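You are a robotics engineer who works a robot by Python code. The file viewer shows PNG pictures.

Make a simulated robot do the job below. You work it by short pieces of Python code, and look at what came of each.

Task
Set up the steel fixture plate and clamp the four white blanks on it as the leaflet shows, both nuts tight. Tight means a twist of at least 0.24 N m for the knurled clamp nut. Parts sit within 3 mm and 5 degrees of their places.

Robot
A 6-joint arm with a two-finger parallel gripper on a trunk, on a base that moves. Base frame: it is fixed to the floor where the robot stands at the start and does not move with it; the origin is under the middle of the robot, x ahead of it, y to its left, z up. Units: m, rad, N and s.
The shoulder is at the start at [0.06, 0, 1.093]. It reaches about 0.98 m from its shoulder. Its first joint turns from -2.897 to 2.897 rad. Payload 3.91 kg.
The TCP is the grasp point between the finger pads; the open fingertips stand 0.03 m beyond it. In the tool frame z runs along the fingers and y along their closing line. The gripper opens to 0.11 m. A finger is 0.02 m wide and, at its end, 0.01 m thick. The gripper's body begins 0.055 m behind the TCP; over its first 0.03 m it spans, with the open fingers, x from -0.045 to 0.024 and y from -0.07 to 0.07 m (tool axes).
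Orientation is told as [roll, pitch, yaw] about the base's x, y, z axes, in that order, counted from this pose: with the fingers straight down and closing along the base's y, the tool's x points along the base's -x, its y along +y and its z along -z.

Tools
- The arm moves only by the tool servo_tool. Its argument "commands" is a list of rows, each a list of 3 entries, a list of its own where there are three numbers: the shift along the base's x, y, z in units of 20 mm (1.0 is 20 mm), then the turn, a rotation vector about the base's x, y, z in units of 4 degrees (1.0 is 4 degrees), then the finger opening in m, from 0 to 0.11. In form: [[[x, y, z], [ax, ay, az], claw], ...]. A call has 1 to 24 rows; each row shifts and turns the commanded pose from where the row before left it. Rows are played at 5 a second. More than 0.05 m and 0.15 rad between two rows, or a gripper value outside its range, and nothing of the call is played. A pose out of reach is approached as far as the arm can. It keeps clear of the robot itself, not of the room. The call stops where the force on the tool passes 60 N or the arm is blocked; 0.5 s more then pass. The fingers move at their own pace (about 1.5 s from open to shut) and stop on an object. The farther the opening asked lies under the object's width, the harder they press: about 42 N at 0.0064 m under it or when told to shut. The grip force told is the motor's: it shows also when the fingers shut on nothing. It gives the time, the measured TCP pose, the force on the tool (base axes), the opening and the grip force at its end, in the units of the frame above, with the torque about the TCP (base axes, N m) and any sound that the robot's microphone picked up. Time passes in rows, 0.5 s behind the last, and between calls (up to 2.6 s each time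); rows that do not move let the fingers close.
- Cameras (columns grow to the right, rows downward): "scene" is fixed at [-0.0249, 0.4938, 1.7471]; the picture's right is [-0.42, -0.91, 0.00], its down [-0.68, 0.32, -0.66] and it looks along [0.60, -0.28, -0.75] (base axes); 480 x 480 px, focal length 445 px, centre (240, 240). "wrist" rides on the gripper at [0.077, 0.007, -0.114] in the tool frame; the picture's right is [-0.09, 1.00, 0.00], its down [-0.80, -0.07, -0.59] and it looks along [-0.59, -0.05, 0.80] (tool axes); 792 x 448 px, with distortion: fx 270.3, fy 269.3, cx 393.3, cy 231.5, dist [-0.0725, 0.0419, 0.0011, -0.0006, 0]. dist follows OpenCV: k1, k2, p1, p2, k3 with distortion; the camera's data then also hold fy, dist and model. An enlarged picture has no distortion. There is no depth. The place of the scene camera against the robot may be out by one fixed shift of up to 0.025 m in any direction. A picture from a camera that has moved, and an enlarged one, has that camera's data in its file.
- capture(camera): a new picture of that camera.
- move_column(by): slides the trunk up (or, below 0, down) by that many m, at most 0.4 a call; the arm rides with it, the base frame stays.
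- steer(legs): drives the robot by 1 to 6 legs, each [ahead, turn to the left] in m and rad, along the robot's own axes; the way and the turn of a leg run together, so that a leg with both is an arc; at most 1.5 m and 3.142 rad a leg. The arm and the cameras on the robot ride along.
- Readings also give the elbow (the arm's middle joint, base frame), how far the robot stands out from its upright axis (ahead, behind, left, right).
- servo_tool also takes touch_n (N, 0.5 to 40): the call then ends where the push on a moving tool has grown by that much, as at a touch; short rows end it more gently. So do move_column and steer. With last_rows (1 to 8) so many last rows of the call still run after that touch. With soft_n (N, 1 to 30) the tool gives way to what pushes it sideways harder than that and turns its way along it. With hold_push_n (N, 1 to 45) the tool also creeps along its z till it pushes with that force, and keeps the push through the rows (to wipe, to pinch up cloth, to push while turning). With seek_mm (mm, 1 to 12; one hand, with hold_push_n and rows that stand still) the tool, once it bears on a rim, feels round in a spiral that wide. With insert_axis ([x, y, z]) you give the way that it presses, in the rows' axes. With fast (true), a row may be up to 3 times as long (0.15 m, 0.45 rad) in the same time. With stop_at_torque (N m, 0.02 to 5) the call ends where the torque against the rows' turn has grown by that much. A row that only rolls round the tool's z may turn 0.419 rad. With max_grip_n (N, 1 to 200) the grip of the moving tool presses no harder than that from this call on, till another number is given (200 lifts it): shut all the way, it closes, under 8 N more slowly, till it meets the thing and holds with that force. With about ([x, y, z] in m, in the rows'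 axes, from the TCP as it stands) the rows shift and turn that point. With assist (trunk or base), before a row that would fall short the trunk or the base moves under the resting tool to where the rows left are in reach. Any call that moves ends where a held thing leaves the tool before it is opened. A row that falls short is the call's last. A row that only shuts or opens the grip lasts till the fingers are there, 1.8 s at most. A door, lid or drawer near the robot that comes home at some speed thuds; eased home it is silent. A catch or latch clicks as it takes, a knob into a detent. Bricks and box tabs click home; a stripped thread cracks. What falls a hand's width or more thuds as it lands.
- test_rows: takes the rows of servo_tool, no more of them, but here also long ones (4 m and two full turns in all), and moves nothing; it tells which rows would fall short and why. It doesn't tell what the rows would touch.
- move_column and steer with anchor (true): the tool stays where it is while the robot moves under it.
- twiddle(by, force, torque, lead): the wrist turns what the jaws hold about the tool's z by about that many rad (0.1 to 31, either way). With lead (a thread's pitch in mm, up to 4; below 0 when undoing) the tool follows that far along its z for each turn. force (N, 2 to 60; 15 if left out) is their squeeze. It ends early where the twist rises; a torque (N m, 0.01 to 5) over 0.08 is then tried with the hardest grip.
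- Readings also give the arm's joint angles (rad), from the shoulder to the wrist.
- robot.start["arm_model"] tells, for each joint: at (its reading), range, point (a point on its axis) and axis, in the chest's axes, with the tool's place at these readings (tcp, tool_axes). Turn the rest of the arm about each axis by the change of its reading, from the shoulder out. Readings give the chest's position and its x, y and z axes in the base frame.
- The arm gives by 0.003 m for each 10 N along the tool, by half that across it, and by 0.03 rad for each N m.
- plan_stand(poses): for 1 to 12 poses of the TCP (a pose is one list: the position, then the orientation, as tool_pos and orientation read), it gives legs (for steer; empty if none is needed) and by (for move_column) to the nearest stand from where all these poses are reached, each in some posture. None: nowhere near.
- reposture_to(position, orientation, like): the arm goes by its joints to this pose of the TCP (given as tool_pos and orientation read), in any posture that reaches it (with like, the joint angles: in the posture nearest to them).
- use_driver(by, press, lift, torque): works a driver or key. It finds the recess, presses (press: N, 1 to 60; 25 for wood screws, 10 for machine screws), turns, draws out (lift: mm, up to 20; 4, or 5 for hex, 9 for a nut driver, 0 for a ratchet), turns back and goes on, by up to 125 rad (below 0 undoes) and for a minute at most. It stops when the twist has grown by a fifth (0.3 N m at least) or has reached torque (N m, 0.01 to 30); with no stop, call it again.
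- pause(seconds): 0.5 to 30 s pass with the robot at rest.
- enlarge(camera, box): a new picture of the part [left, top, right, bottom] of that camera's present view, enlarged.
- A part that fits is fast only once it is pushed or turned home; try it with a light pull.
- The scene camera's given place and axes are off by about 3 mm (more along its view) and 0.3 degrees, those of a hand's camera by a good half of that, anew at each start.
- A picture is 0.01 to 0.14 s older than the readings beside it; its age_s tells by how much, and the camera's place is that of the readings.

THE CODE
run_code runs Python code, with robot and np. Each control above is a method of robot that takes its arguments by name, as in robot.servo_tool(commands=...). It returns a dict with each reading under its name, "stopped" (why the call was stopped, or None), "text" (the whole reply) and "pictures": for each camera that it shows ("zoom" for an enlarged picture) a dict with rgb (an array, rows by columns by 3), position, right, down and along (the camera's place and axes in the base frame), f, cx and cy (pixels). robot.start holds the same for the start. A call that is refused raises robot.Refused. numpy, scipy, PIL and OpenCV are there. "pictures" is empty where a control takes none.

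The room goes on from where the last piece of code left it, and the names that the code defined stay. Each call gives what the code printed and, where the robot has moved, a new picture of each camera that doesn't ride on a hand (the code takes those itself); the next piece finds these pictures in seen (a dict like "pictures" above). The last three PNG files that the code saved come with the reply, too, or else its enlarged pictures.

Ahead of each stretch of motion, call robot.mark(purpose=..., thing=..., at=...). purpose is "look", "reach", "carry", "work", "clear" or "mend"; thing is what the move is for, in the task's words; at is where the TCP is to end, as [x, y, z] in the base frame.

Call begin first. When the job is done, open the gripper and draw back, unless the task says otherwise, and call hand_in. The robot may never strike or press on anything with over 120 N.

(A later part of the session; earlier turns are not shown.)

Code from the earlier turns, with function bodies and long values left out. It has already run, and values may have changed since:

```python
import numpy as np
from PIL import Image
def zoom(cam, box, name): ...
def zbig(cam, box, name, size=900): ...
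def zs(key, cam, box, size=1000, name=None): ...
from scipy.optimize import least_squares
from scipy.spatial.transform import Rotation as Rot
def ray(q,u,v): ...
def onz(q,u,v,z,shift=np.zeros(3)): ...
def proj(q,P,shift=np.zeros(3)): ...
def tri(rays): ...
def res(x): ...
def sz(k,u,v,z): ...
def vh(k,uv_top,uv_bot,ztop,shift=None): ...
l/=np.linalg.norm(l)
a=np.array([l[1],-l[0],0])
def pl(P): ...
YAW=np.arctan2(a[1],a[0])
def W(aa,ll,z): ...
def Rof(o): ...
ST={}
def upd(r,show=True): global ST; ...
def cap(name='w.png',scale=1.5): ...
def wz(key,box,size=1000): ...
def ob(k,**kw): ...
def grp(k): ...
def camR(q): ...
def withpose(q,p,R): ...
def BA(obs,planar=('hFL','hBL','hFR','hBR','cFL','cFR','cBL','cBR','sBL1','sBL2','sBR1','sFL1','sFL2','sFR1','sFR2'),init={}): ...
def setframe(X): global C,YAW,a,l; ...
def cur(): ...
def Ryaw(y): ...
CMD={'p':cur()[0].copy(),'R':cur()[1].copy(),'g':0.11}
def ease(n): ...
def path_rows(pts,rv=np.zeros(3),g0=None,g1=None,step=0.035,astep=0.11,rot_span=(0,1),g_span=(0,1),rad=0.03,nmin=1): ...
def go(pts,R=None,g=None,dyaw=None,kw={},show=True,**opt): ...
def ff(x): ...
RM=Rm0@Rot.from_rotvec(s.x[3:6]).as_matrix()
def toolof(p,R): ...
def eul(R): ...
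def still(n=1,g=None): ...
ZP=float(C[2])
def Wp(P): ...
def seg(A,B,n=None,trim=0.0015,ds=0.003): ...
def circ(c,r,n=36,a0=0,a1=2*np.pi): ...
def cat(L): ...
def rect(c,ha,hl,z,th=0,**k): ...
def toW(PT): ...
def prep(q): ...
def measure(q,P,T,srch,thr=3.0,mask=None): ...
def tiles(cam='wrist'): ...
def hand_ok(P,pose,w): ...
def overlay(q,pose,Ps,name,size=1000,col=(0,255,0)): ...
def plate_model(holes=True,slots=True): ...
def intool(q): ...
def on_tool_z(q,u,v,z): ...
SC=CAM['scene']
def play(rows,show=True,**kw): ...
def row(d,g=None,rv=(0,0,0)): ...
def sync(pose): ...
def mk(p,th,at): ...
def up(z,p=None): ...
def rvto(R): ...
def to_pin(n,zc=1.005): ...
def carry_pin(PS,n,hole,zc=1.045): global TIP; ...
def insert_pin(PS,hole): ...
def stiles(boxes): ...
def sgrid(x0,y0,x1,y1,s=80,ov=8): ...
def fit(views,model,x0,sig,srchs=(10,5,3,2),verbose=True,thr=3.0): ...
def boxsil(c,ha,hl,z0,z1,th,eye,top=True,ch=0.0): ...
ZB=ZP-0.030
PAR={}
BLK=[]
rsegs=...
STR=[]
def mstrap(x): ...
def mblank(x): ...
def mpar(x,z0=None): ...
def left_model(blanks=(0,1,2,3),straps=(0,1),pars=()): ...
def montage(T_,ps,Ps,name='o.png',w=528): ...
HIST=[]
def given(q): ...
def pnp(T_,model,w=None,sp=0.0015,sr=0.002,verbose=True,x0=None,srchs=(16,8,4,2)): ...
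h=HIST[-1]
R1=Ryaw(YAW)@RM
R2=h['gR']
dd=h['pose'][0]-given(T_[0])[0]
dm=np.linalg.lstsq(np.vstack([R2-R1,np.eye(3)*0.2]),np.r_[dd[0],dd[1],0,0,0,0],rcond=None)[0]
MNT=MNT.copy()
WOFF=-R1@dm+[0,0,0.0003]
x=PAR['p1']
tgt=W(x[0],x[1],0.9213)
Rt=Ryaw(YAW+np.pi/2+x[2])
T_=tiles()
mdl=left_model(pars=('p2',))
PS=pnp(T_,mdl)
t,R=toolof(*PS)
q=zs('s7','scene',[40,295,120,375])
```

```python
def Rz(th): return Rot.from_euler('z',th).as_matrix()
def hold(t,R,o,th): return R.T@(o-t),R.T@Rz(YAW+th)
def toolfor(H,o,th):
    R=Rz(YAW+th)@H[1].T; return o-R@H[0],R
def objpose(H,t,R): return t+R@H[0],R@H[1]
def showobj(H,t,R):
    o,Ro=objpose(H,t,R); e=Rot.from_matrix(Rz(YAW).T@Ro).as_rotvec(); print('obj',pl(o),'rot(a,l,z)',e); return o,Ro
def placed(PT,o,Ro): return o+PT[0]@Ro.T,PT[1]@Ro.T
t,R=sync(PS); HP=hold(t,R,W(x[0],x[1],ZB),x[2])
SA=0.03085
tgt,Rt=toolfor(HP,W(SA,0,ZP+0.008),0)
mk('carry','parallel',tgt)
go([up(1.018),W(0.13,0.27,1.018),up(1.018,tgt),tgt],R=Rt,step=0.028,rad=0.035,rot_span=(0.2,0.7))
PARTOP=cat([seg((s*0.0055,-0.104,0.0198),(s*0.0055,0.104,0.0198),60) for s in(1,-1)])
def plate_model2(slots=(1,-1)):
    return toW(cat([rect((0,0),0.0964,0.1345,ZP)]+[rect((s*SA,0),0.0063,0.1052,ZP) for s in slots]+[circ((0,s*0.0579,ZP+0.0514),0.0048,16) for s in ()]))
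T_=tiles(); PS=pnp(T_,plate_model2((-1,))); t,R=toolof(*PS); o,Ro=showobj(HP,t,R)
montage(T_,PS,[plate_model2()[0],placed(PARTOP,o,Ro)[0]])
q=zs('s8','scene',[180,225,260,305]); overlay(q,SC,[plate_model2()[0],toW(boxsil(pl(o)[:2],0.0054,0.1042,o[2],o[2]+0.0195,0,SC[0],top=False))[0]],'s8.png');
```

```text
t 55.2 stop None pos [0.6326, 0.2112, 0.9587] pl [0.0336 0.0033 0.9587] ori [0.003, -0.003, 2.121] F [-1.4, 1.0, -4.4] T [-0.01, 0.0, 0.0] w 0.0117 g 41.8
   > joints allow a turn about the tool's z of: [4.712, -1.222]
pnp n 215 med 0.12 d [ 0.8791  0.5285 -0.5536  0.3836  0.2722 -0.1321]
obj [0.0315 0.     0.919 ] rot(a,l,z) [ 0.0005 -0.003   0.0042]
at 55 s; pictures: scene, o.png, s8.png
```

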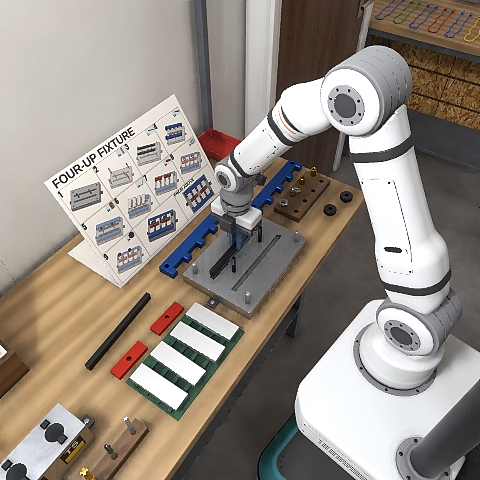

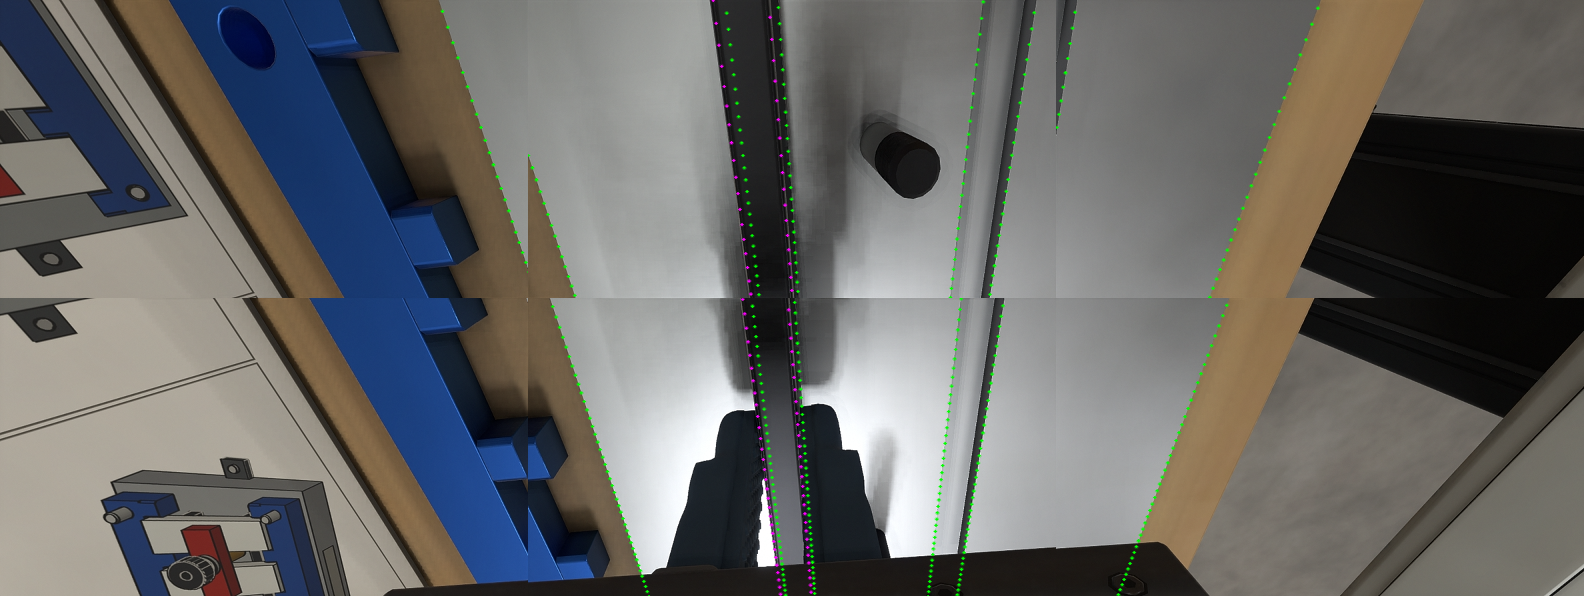

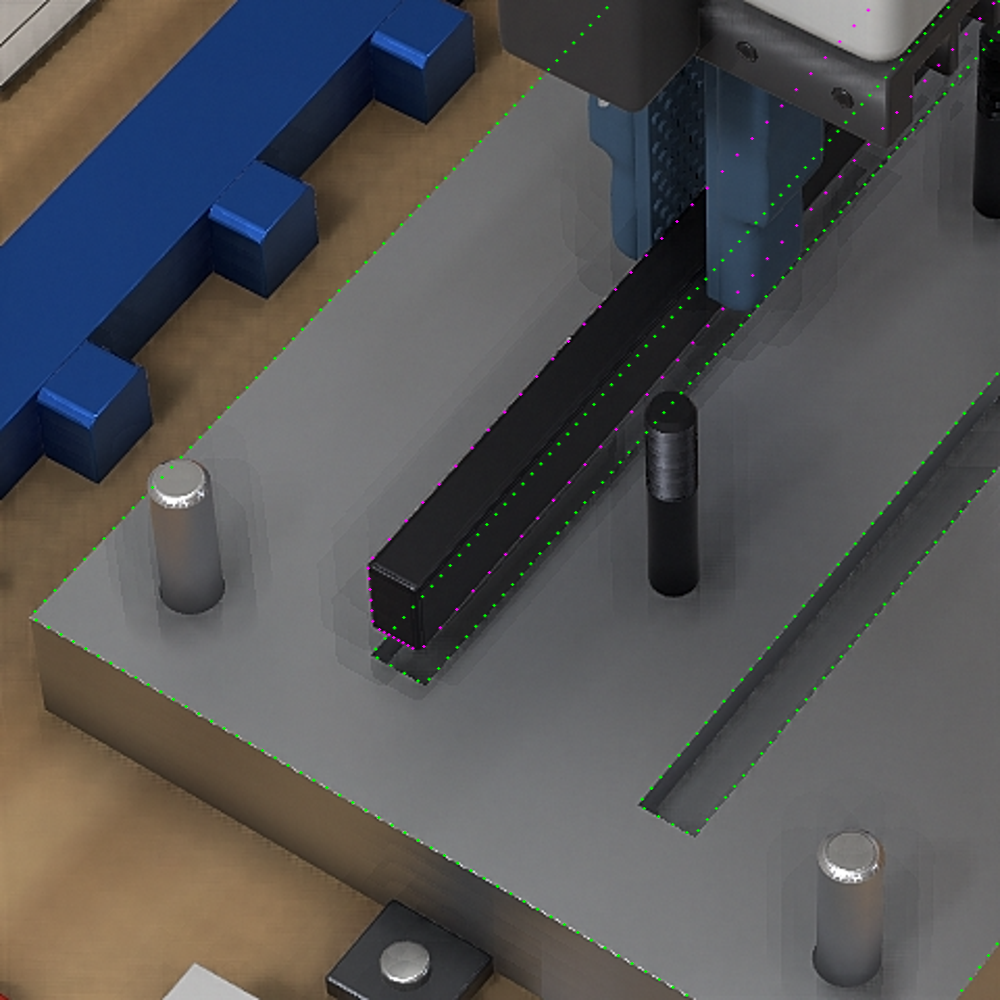

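```python
def objT(x): return W(x[0],x[1],x[2]),Rz(YAW)@Rot.from_rotvec(x[3:6]).as_matrix()
def barsil(eye_local,hw=0.006,hl=0.1046,h=0.02,ch=0.0008):
    """silhouette of a chamfered bar seen from eye_local (own frame)."""
    L=[];e=eye_local
    sec=np.array([(hw,ch),(hw,h-ch),(hw-ch,h),(-hw+ch,h),(-hw,h-ch),(-hw,ch),(-hw+ch,0),(hw-ch,0)])
    ang=np.arctan2(sec[:,0]-e[0],e[2]-sec[:,1])
    for i in (np.argmin(ang),np.argmax(ang)): L.append(seg((sec[i,0],-hl,sec[i,1]),(sec[i,0],hl,sec[i,1]),70))
    s=np.sign(e[1])
    if abs(e[1])>hl:
        L.append(seg((-hw,s*(hl-ch*0.3),ch*0.3),(hw,s*(hl-ch*0.3),ch*0.3),10))
        L.append(seg((-hw,-s*(hl-ch*0.3),h-ch*0.3),(hw,-s*(hl-ch*0.3),h-ch*0.3),10))
        sx=-np.sign(e[0]); L.append(seg((sx*(hw-ch*.3),s*(hl-ch*.3),0),(sx*(hw-ch*.3),s*(hl-ch*.3),h),10))
    return cat(L)
def fit2(views,x0,sig,srchs=(6,3,2),thr=2.0,verbose=True):
    """views: (image, pose, local model, maskfn); rigid pose x in plate coordinates."""
    x0=np.array(x0,float);sig=np.array(sig,float);x=x0.copy()
    V=[]
    for q,ps,m,mf in views: prep(q); V.append((withpose(q,*ps),m,mf))
    for srch in srchs:
        M=[]
        for q,m,mf in V:
            P,T=placed(m,*objT(x)); M.append(measure(q,P,T,srch,thr=thr,mask=mf(P) if mf else None))
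        def f(x):
            o=objT(x); return np.concatenate([((proj(q,placed(m,*o)[0][i])-uv)*n).sum(1) for (q,m,_),(i,uv,n) in zip(V,M) if len(i)])
        sc=max(srch/5,0.5)
        def ff(x):
            r=f(x)/sc; return np.r_[np.sign(r)*np.sqrt(np.log1p(r*r))*0.5,(x-x0)/sig]
        x=least_squares(ff,x,x_scale=1e-3).x
    r=f(x)
    if verbose: print('fit n',[len(m[0]) for m in M],'med',np.median(np.abs(r)).round(2),x)
    return x
def xof(o,Ro): return np.r_[pl(o),Rot.from_matrix(Rz(YAW).T@Ro).as_rotvec()]
def smask(t,R):
    def f(P):
        Q=(P-t)@R; E=(SC[0]-t)@R; d=E-Q; d/=np.linalg.norm(d,axis=1)[:,None]; ok=np.ones(len(P),bool); w=ST['gripper_width']
        for s in np.linspace(0.001,0.3,150):
            Y=Q+s*d; ay=np.abs(Y[:,1])
            ok&=~((np.abs(Y[:,0])<0.012)&(ay>w/2+0.0005)&(ay<w/2+0.018)&(Y[:,2]<0.032)&(Y[:,2]>-0.06))
            ok&=~((Y[:,0]<0.03)&(Y[:,0]>-0.05)&(ay<0.078)&(Y[:,2]<-0.05)&(Y[:,2]>-0.25))
            ok&=~((Y[:,0]<0.11)&(Y[:,0]>0)&(ay<0.03)&(Y[:,2]<-0.09)&(Y[:,2]>-0.16))
        return ok
    return f
def fit_bar(T_,PS,H,box):
    t,R=toolof(*PS); o,Ro=objpose(H,t,R); x0=xof(o,Ro); TS=sgrid(*box)
    views=[(q,PS,barsil(Ro.T@(PS[0]-o)),lambda P:hand_ok(P,PS,ST['gripper_width'])) for q in (T_[1],T_[4])]+[(q,SC,barsil(Ro.T@(SC[0]-o)),smask(t,R)) for q in TS]
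    x=fit2(views,x0,[.001,.001,.0005,.003,.002,.005]); print('prior',x0)
    oo=objT(x); overlay(TS[0],SC,[placed(views[-1][2],*oo)[0],plate_model2()[0]],'s8.png')
    overlay(T_[1],PS,[placed(views[0][2],*oo)[0]],'o.png')
    return x
xb=fit_bar(T_,PS,HP,(195,215,275,295))
```

```text
fit n [38, 21, 73] med 0.21 [ 0.0316  0.0001  0.9189  0.002  -0.0048  0.0063]
prior [ 0.0315  0.      0.919   0.0005 -0.003   0.0042]
at 55 s; pictures: s8.png, o.png
```

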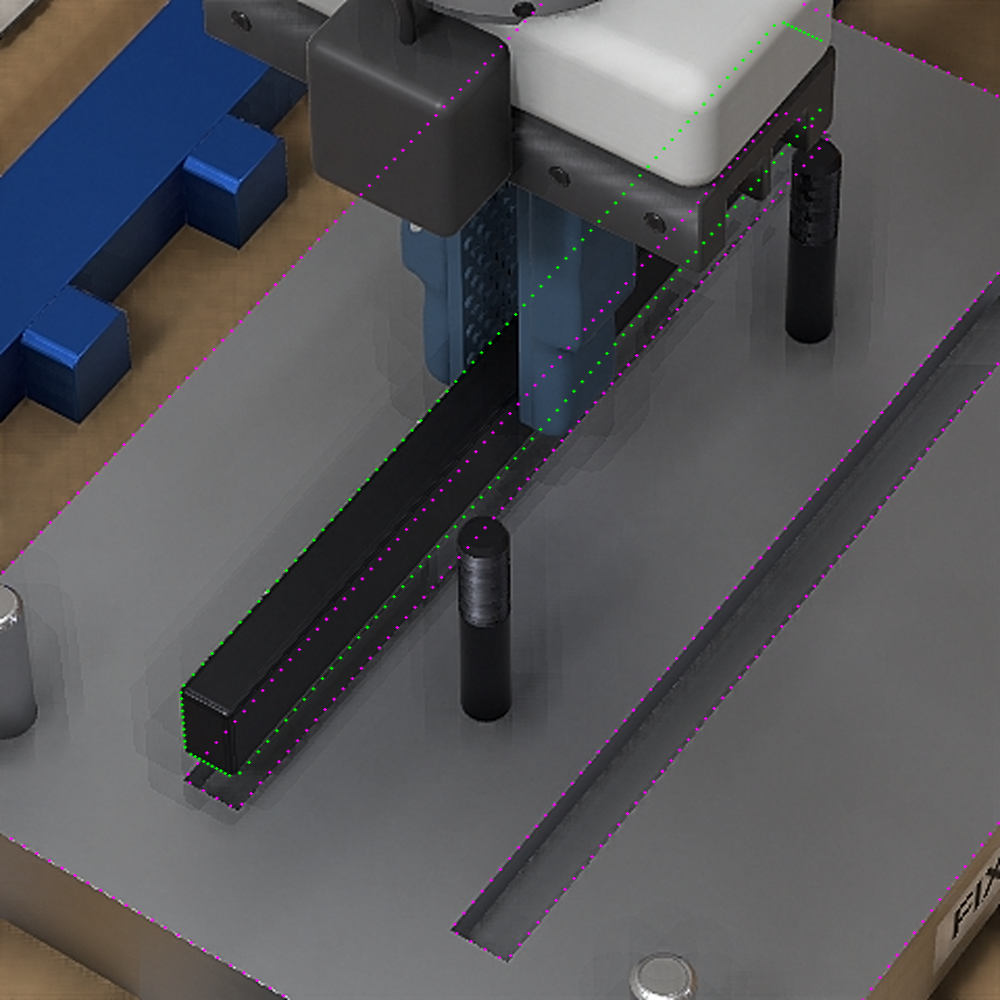

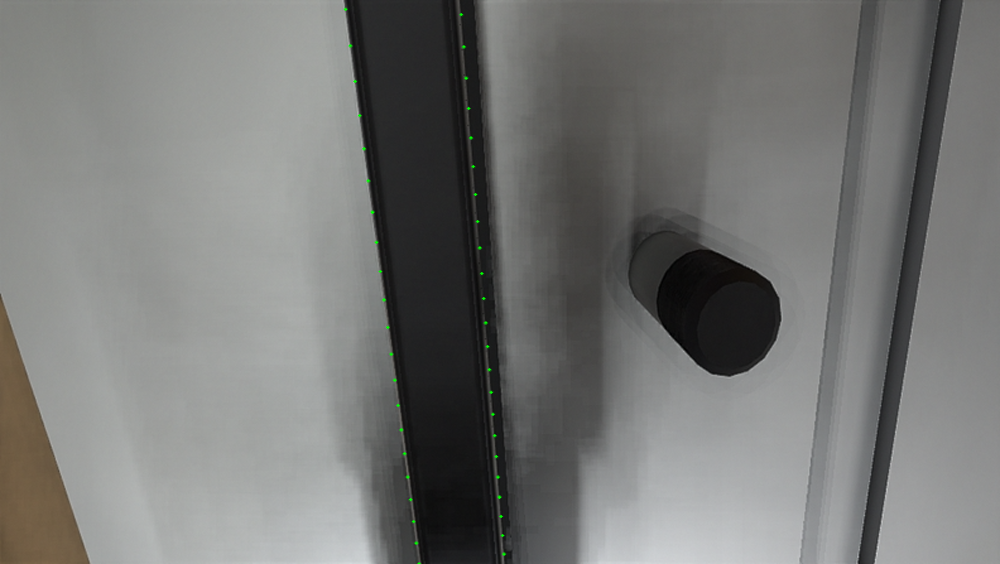

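```python
def seat(PS,H,o_t,th,thing,over=0.005,touch=10,first=0.002,stp=0.004,level=False):
    t,R=sync(PS); tgt,Rt=toolfor(H,o_t,th); rv=rvto(Rt)
    if not level:
        rv=np.array([0,0,rv[2]]); Rt=Rot.from_rotvec(rv).as_matrix()@R; tgt=o_t-Rt@H[0]
    d=tgt-t; print('d',d,'rv',rv); mk('carry',thing,tgt)
    n=int(np.ceil((-d[2]-first+over)/stp))
    return play([row([d[0],d[1],-first],rv=rv)]+[row([0,0,-stp]) for _ in range(n)],touch_n=touch)
t,R=toolof(*PS); oo=objT(np.r_[xb[:3],0.001,-0.004,0.0055]); HP=(R.T@(oo[0]-t),R.T@oo[1])
r=seat(PS,HP,W(SA,0,ZP-0.008),0,'parallel')
T_=tiles(); PS=pnp(T_,plate_model2((-1,))); t,R=toolof(*PS); o,Ro=showobj(HP,t,R)
xb=fit_bar(T_,PS,HP,(195,215,275,295))
```

```text
d [-0.0005 -0.0005 -0.0161] rv [ 0.      0.     -0.0055]
t 57.1 stop stopped in row 6: the force on the tool changed by as much as was asked; the commanded pose now lies on the row's line, as far along as the tool got pos [0.6331, 0.2103, 0.9427] pl [0.0336 0.0023 0.9427] ori [0.003, -0.005, 2.113] F [-0.3, 0.5, -1.1] T [0.29, 0.18, 0.08] w 0.0117 g 42.0
   > joints allow a turn about the tool's z of: [4.712, -1.222]
   > stopped in row 6: the force on the tool changed by as much as was asked; the commanded pose now lies on the row's line, as far along as the tool got
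pnp n 197 med 0.18 d [ 0.9222  0.5556  0.2304 -0.7687 -1.1298 -2.7315]
obj [ 0.0306 -0.0008  0.9019] rot(a,l,z) [ 0.0015 -0.003  -0.0025]
fit n [29, 20, 44] med 0.28 [ 0.0306 -0.0002  0.9018  0.002  -0.0036  0.0001]
prior [ 0.0306 -0.0008  0.9019  0.0015 -0.003  -0.0025]
at 57 s; pictures: scene, s8.png, o.png
```

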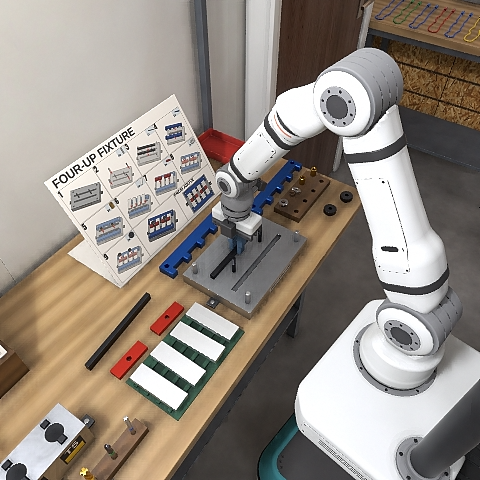

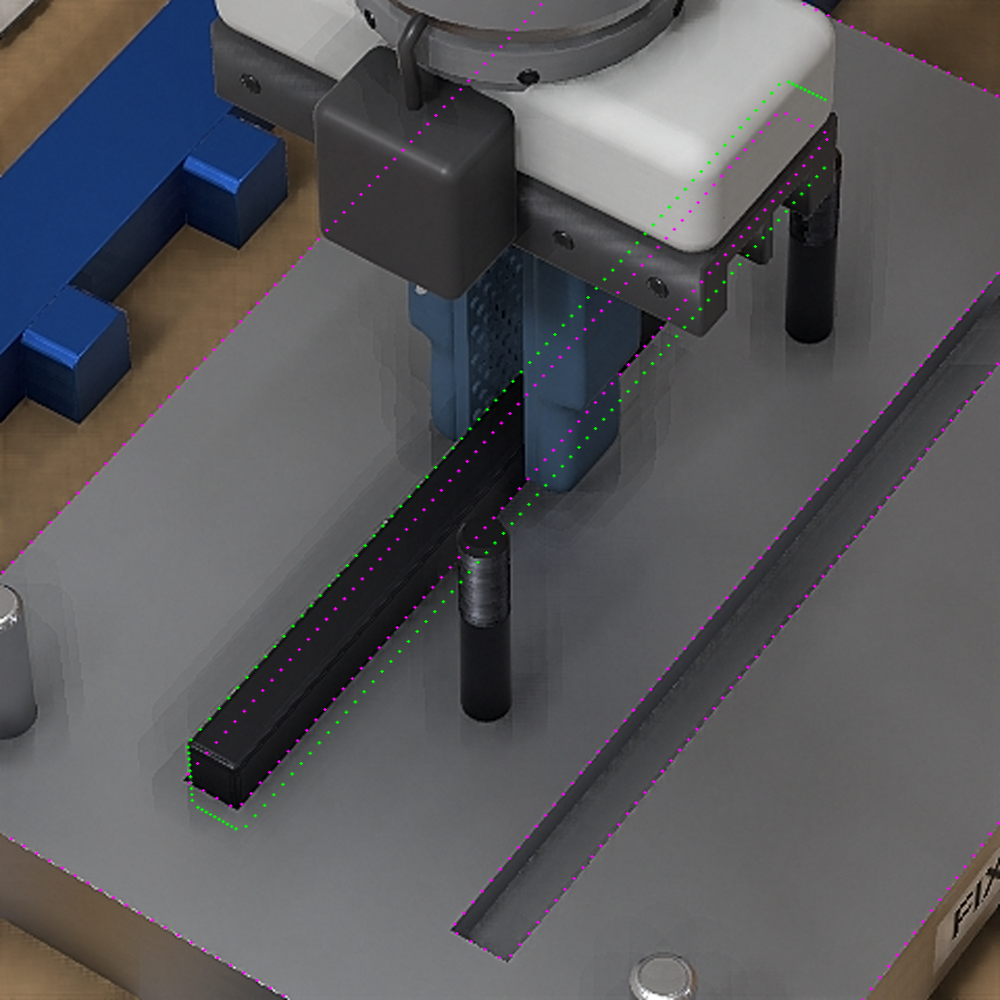

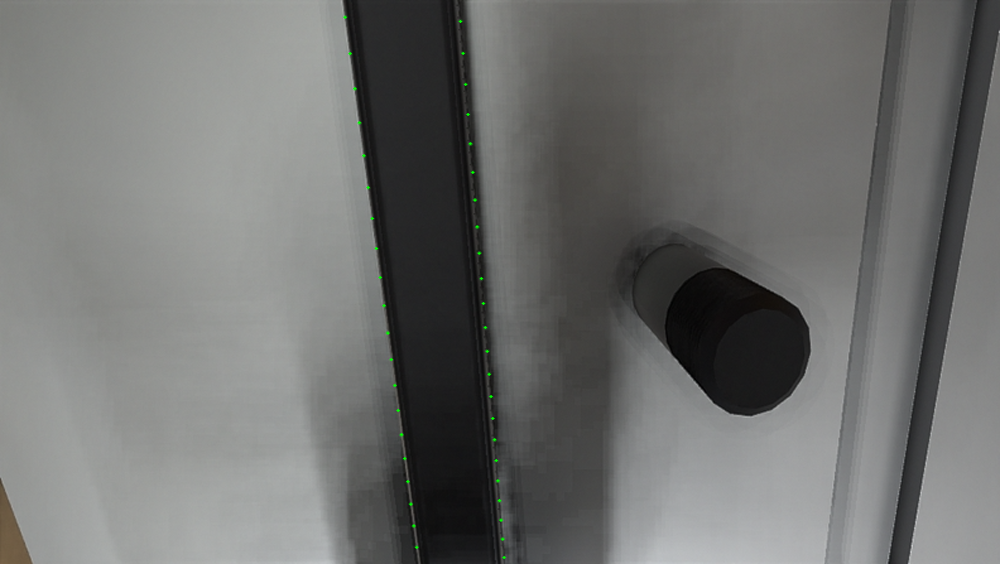

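```python
sync(PS)
mk('clear','parallel',up(CMD['p'][2]+0.03))
play(still(1,0.028),show=False)
x=PAR['p2']; tgt=W(x[0],x[1],0.9213); mk('reach','parallel',tgt)
Rt=Ryaw(YAW+np.pi/2+x[2])
go([up(1.01),up(1.01,tgt),tgt],R=Rt,step=0.032,rad=0.035,rot_span=(0.2,0.8))
mdl=left_model(pars=('p2',))
T_=tiles(); PS=pnp(T_,mdl); t,R=toolof(*PS); print(pl(t),eul(R)-[0,0,YAW+np.pi/2+x[2]],'par in tool',R.T@(W(x[0],x[1],0.9008)-t))
montage(T_,PS,mdl[0]); q=zs('s9','scene',[190,205,300,315]);
```

```text
t 61.4 stop None pos [0.5512, 0.5356, 0.9203] pl [0.1309 0.3233 0.9203] ori [0.001, 0.004, 2.184] F [0.2, -0.2, -0.1] T [0.02, 0.04, 0.02] w 0.0274 g 0.1
   > joints allow a turn about the tool's z of: [4.189, -1.745]
pnp n 218 med 0.38 d [-0.0404  2.036  -0.8968  0.557   1.992  -0.4105]
[0.1268 0.321  0.9211] [ 0.0008  0.0064 -0.0051] par in tool [0.0004 0.0007 0.0203]
at 61 s; pictures: scene, o.png, s9.png
```

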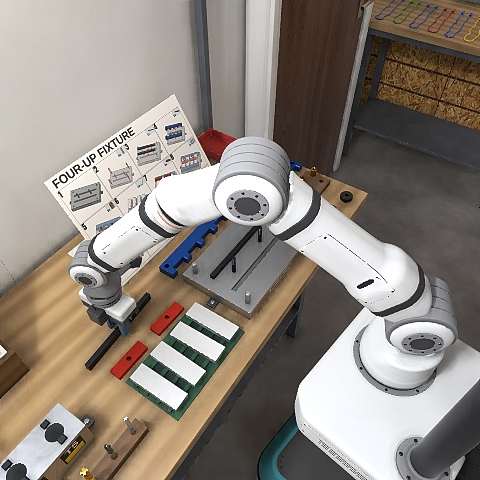

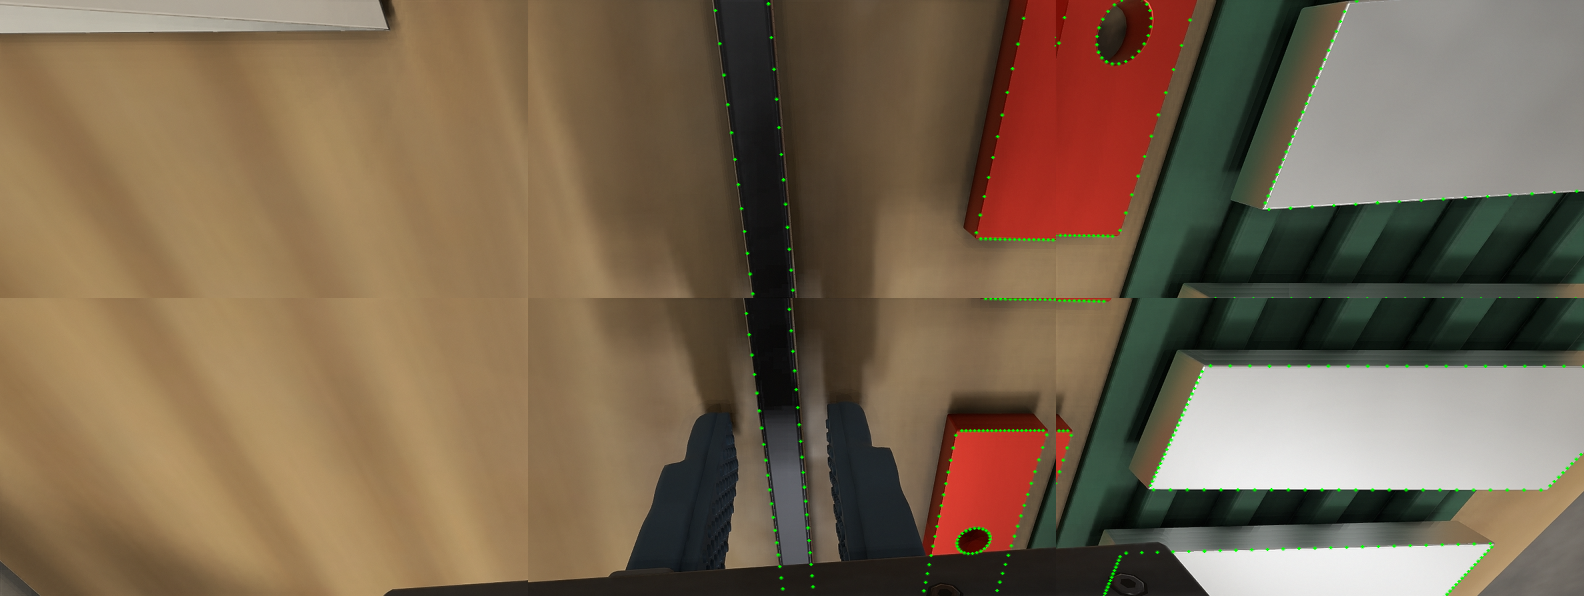

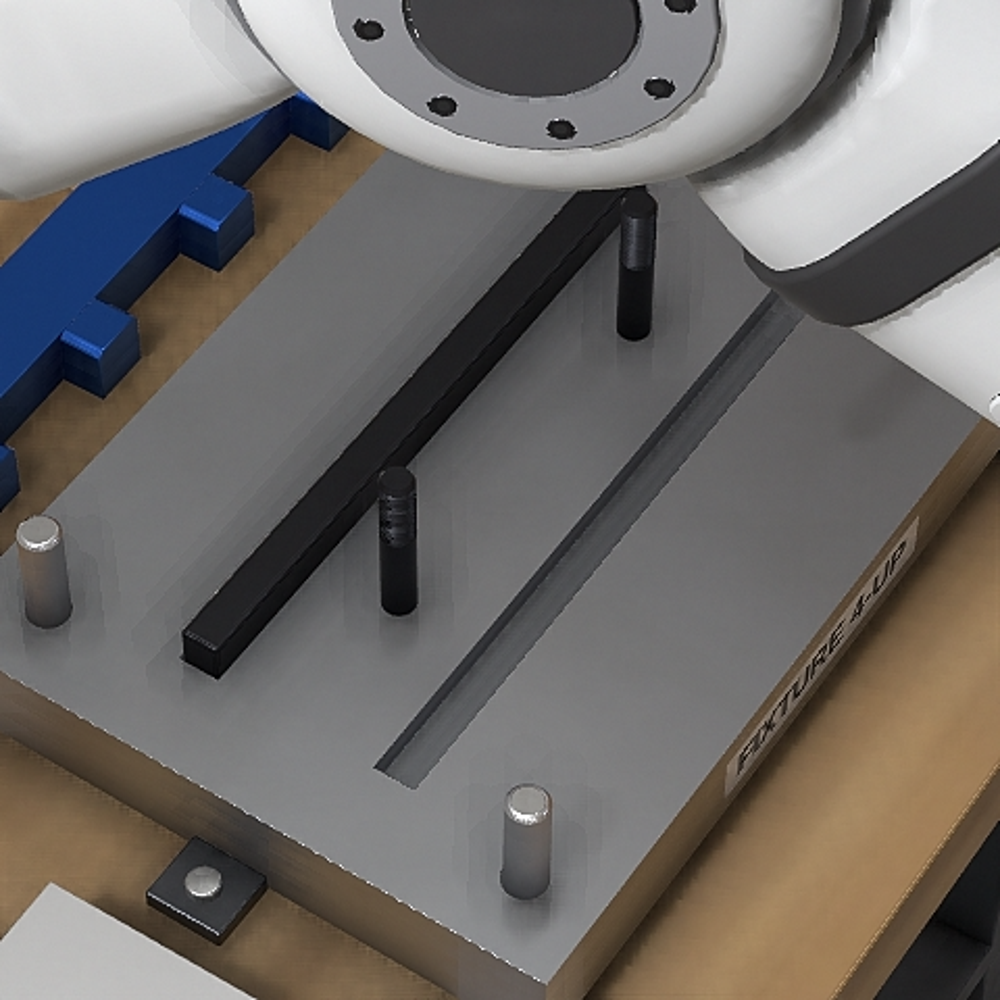

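```python
HP1=HP; print(HP1)
t,R=sync(PS); mk('reach','parallel',tgt)
play([row(tgt-t,g=0.0,rv=rvto(Rt)*0.7),row([0,0,0],0.0)])
T_=tiles(); PS=pnp(T_,left_model()); t,R=sync(PS); H0=hold(t,R,W(x[0],x[1],ZB),x[2]); print(H0)
rv=Rot.from_matrix(H0[1]@HP1[1].T).as_rotvec(); print('rot vs first',rv)
HP=(np.array([H0[0][0],HP1[0][1],H0[0][2]]),Rot.from_rotvec([0,rv[1],0]).as_matrix()@HP1[1])
tgt,Rt=toolfor(HP,W(-SA,0,ZP+0.008),0)
mk('carry','parallel',tgt)
go([up(1.018),up(1.018,tgt),tgt],R=Rt,step=0.028,rad=0.035,rot_span=(0.2,0.7))
def studtops(): return toW(cat([circ((0,s*0.0579,ZP+0.0505),0.0052,20) for s in (1,-1)]))
T_=tiles(); PS=pnp(T_,plate_model2(())); t,R=toolof(*PS); o,Ro=showobj(HP,t,R)
xb=fit_bar(T_,PS,HP,(210,225,290,305))
```

```text
(array([ 0.    , -0.    ,  0.0401]), array([[ 0.0002, -1.    , -0.0006],
       [-1.    , -0.0002,  0.005 ],
       [-0.005 ,  0.0006, -1.    ]]))
t 62.1 stop None pos [0.5493, 0.5348, 0.9224] pl [0.1289 0.3236 0.9224] ori [0.003, -0.002, 2.192] F [-0.3, 0.8, -0.1] T [0.08, 0.07, 0.03] w 0.012 g 35.1
   > joints allow a turn about the tool's z of: [4.189, -1.745]
pnp n 186 med 0.28 d [-0.2069  0.8642  0.4939  3.2546 -0.0906  0.3247]
(array([ 0.0007, -0.0002,  0.0422]), array([[ 0.0035, -1.    , -0.0025],
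       [-1.    , -0.0035,  0.0017],
       [-0.0017,  0.0024, -1.    ]]))
rot vs first [-0.0032  0.0018  0.0034]
t 66.2 stop None pos [0.5785, 0.1786, 0.9606] pl [-0.0296  0.0033  0.9606] ori [0.005, -0.005, 2.114] F [0.2, 0.1, -4.1] T [-0.03, -0.02, 0.02] w 0.0119 g 41.4
   > joints allow a turn about the tool's z of: [4.712, -1.222]
pnp n 109 med 0.03 d [ 1.5625  0.9389 -0.1326  0.0761 -0.7298 -0.1208]
obj [-0.0319 -0.0005  0.917 ] rot(a,l,z) [ 0.0017 -0.0024  0.001 ]
fit n [27, 17, 82] med 0.29 [-0.0319 -0.0001  0.917   0.0033 -0.004   0.0001]
prior [-0.0319 -0.0005  0.917   0.0017 -0.0024  0.001 ]
at 66 s; pictures: scene, s8.png, o.png
```

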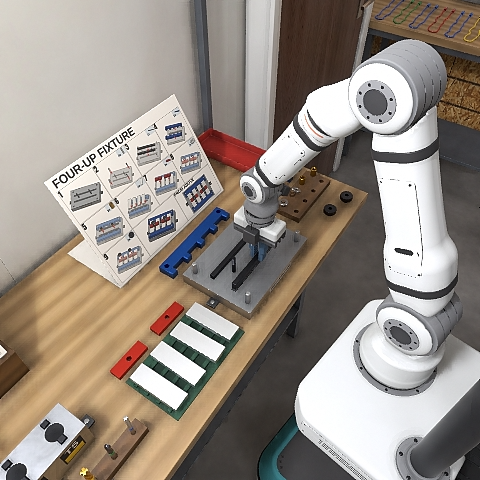

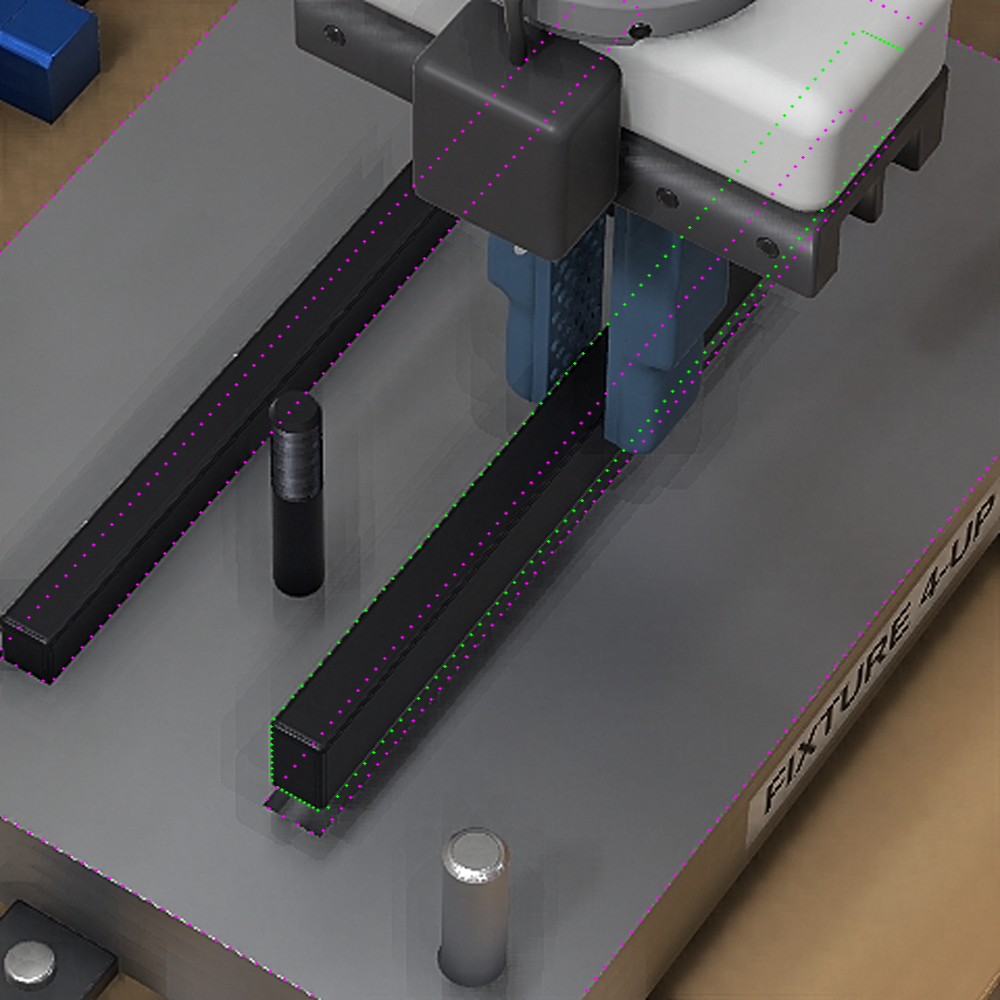

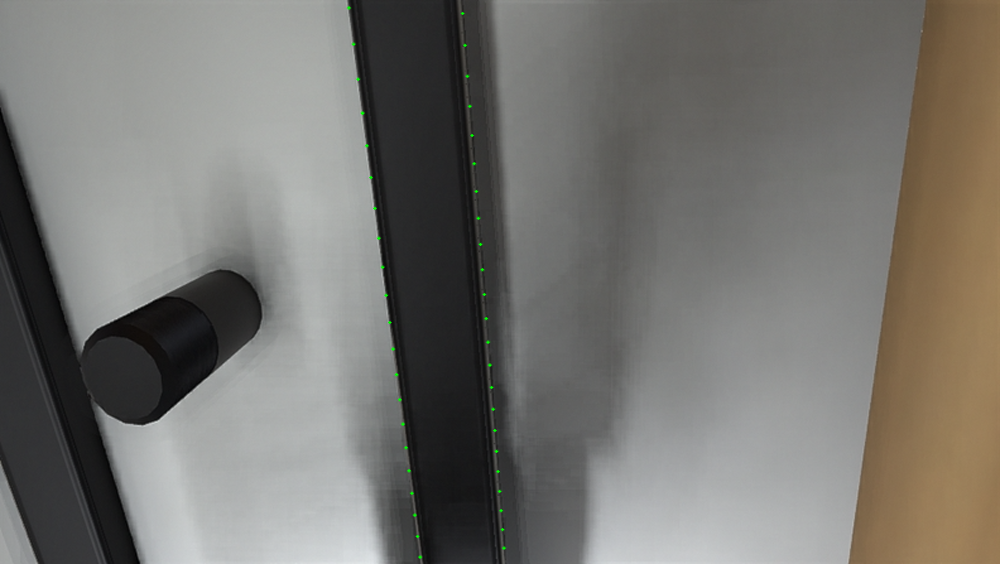

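```python
t,R=toolof(*PS); oo=objT(xb); HP=(R.T@(oo[0]-t),R.T@oo[1])
r=seat(PS,HP,W(-SA,0,ZP-0.008),0,'parallel',touch=8)
T_=tiles(); PS=pnp(T_,plate_model2(())); t,R=toolof(*PS); o,Ro=showobj(HP,t,R)
xb=fit_bar(T_,PS,HP,(210,225,290,305))
zs('s10','scene',[155,200,235,280]);
```

```text
d [ 0.0009  0.0006 -0.0141] rv [ 0.      0.     -0.0001]
t 67.6 stop stopped in row 5: the force on the tool changed by as much as was asked; the commanded pose now lies on the row's line, as far along as the tool got pos [0.5797, 0.1792, 0.9507] pl [-0.0282  0.0032  0.9507] ori [0.007, -0.005, 2.115] F [-1.0, -1.5, -2.4] T [-0.19, -0.03, -0.17] w 0.0119 g 41.9
   > joints allow a turn about the tool's z of: [4.712, -1.222]
   > stopped in row 5: the force on the tool changed by as much as was asked; the commanded pose now lies on the row's line, as far along as the tool got
pnp n 108 med 0.04 d [ 1.0353  0.624   1.599  -0.5757 -1.1136  0.0698]
obj [-0.0303 -0.0017  0.9091] rot(a,l,z) [ 0.0025 -0.0015 -0.0014]
fit n [33, 24, 72] med 0.15 [-0.0303 -0.0002  0.9086  0.0021 -0.0016  0.0006]
prior [-0.0303 -0.0017  0.9091  0.0025 -0.0015 -0.0014]
at 68 s; pictures: scene, s8.png, o.png, s10.png
```

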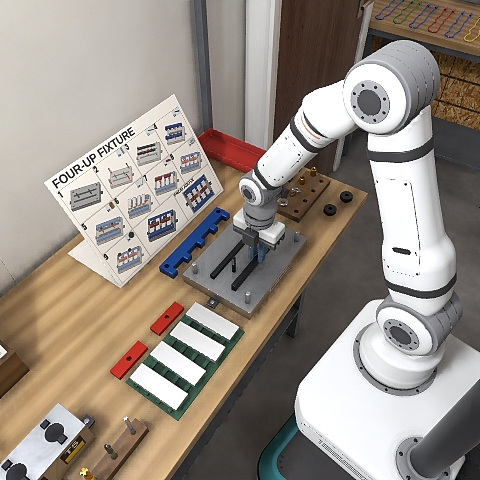

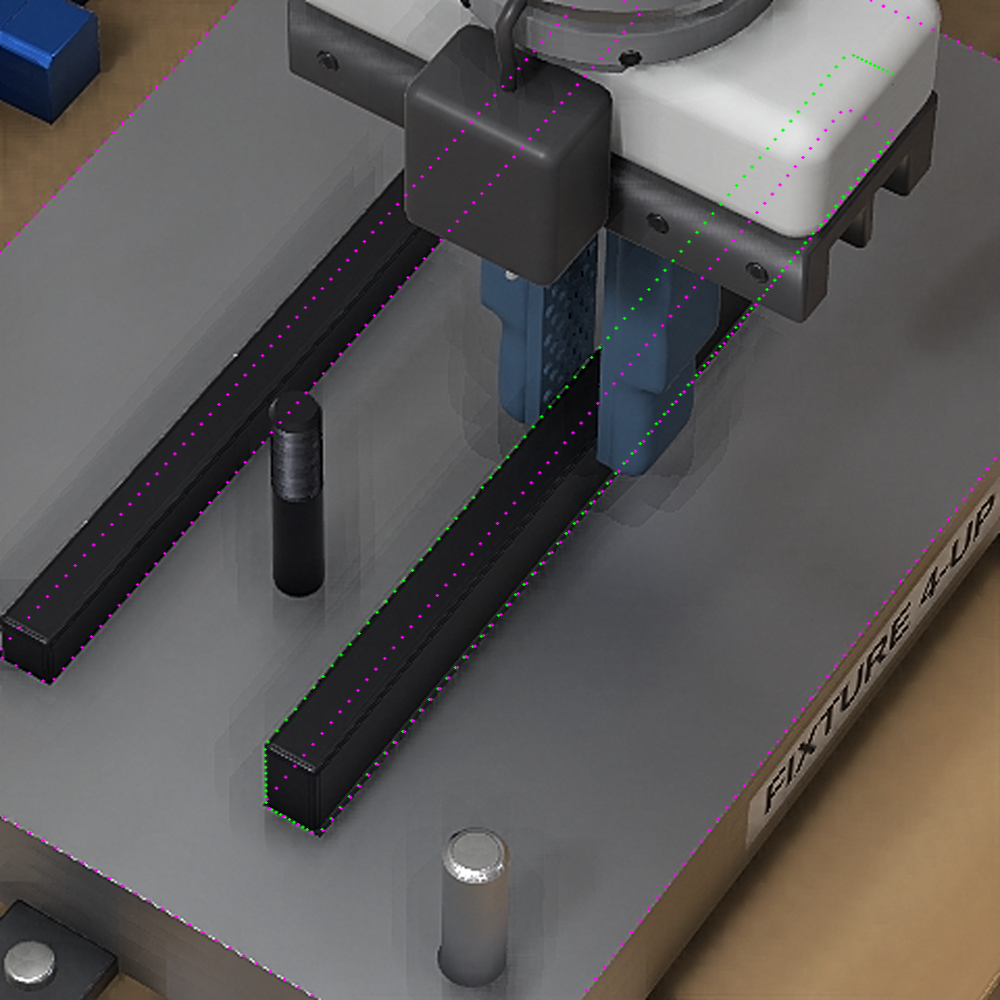

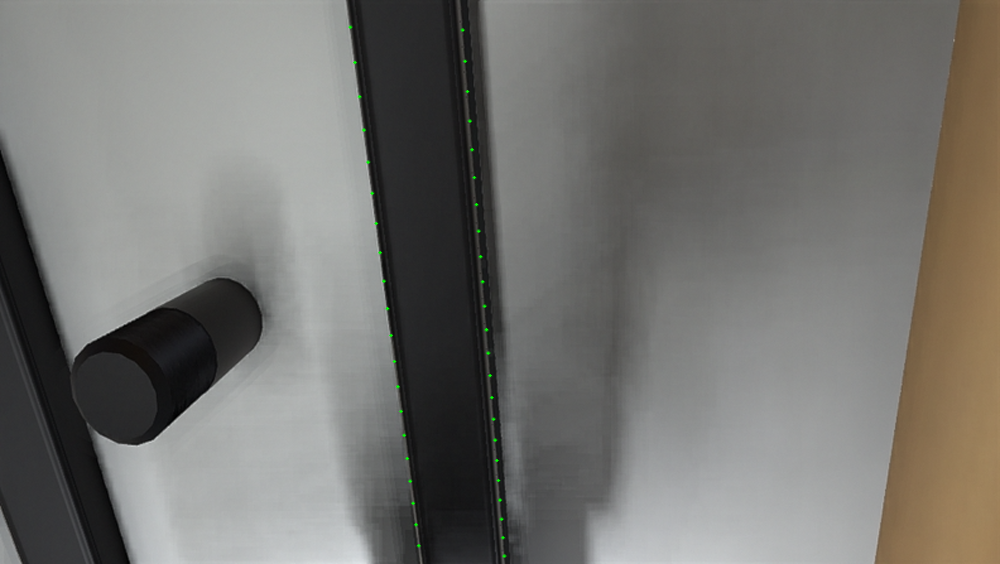

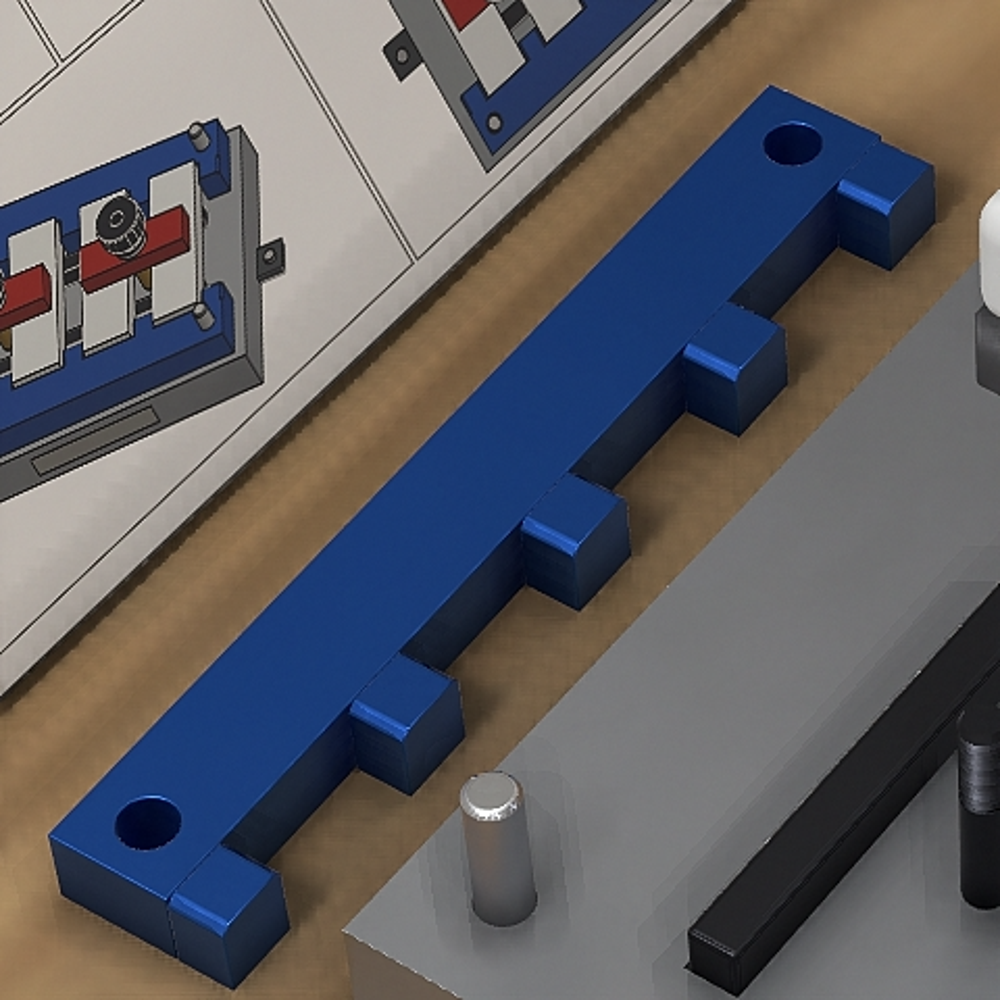

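```python
t,R=sync(PS); mk('work','parallel',t-[0,0,0.006])
r=play([row(-0.0006*a-[0,0,0.001],rv=(0,0,-0.001))]+[row([0,0,-0.002]) for _ in range(5)],touch_n=14)
T_=tiles(); PS=pnp(T_,plate_model2(())); t,R=toolof(*PS); o,Ro=showobj(HP,t,R)
xb=fit_bar(T_,PS,HP,(210,225,290,305))
```

```text
t 69.4 stop stopped in row 6: the force on the tool changed by as much as was asked; the commanded pose now lies on the row's line, as far along as the tool got pos [0.5799, 0.1793, 0.9487] pl [-0.028   0.0032  0.9487] ori [0.005, -0.008, 2.113] F [0.8, -4.6, -1.5] T [0.01, 0.05, -0.07] w 0.0119 g 42.0
   > joints allow a turn about the tool's z of: [4.712, -1.222]
   > stopped in row 6: the force on the tool changed by as much as was asked; the commanded pose now lies on the row's line, as far along as the tool got
pnp n 108 med 0.05 d [ 0.2857  0.1721  0.1589  0.5728  0.1787 -1.0766]
obj [-0.0304 -0.001   0.9059] rot(a,l,z) [ 0.0044 -0.0023 -0.0015]
fit n [36, 21, 73] med 0.52 [-0.0303 -0.0011  0.9061  0.0063 -0.0032 -0.0033]
prior [-0.0304 -0.001   0.9059  0.0044 -0.0023 -0.0015]
at 69 s; pictures: scene, s8.png, o.png
```

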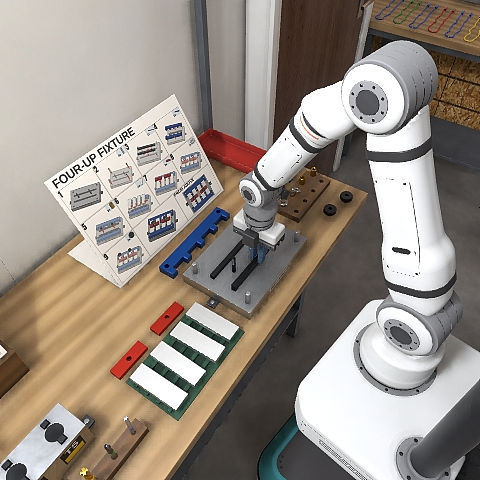

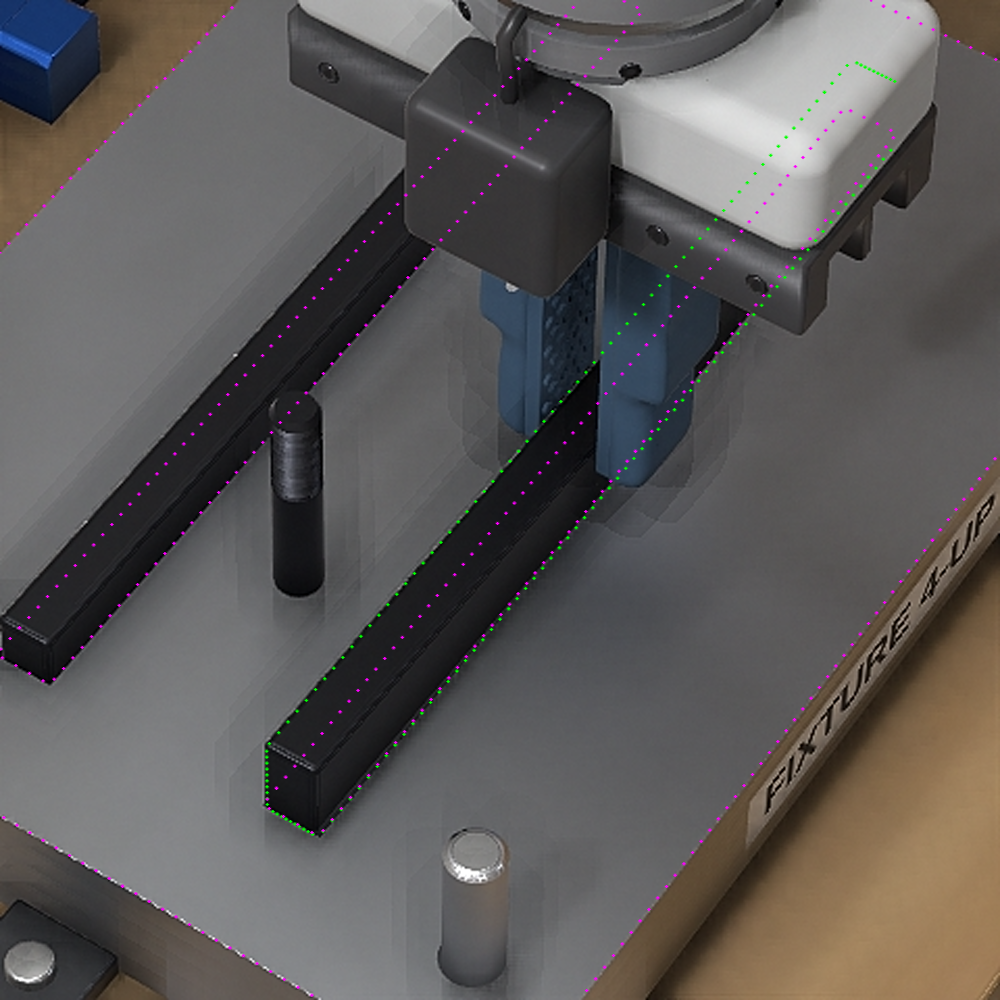

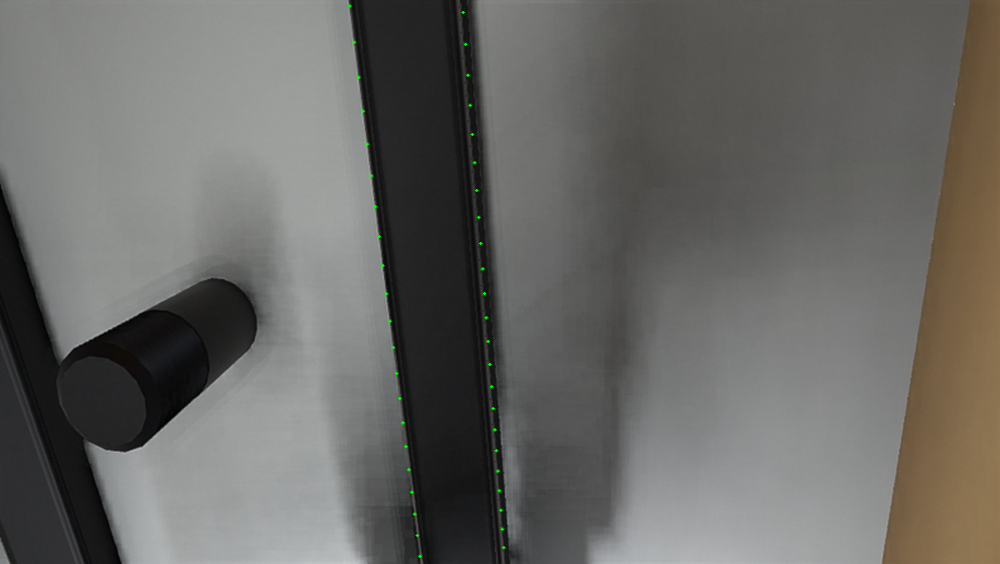

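```python
q=zs('s11','scene',[205,262,245,302],1000)
t,R=toolof(*PS); o,Ro=objpose(HP,t,R); TS=sgrid(210,225,290,305)
m=barsil(Ro.T@(SC[0]-o)); 
views=[(q_,PS,barsil(Ro.T@(PS[0]-o)),lambda P:hand_ok(P,PS,ST['gripper_width'])) for q_ in (T_[1],T_[4])]+[(q_,SC,m,smask(t,R)) for q_ in TS]
xb=fit2(views,[-0.0305,0,0.906,0.028,-0.003,0],[.001,.001,.0005,.02,.002,.005])
overlay(TS[0],SC,[placed(m,*objT(xb))[0]],'s8.png');
q=zs('s11b','scene',[240,225,290,275],1000)
```

```text
fit n [42, 23, 79] med 0.19 [-0.0304  0.0004  0.9058  0.0337 -0.0034  0.0004]
at 69 s; pictures: s11.png, s8.png, s11b.png
```

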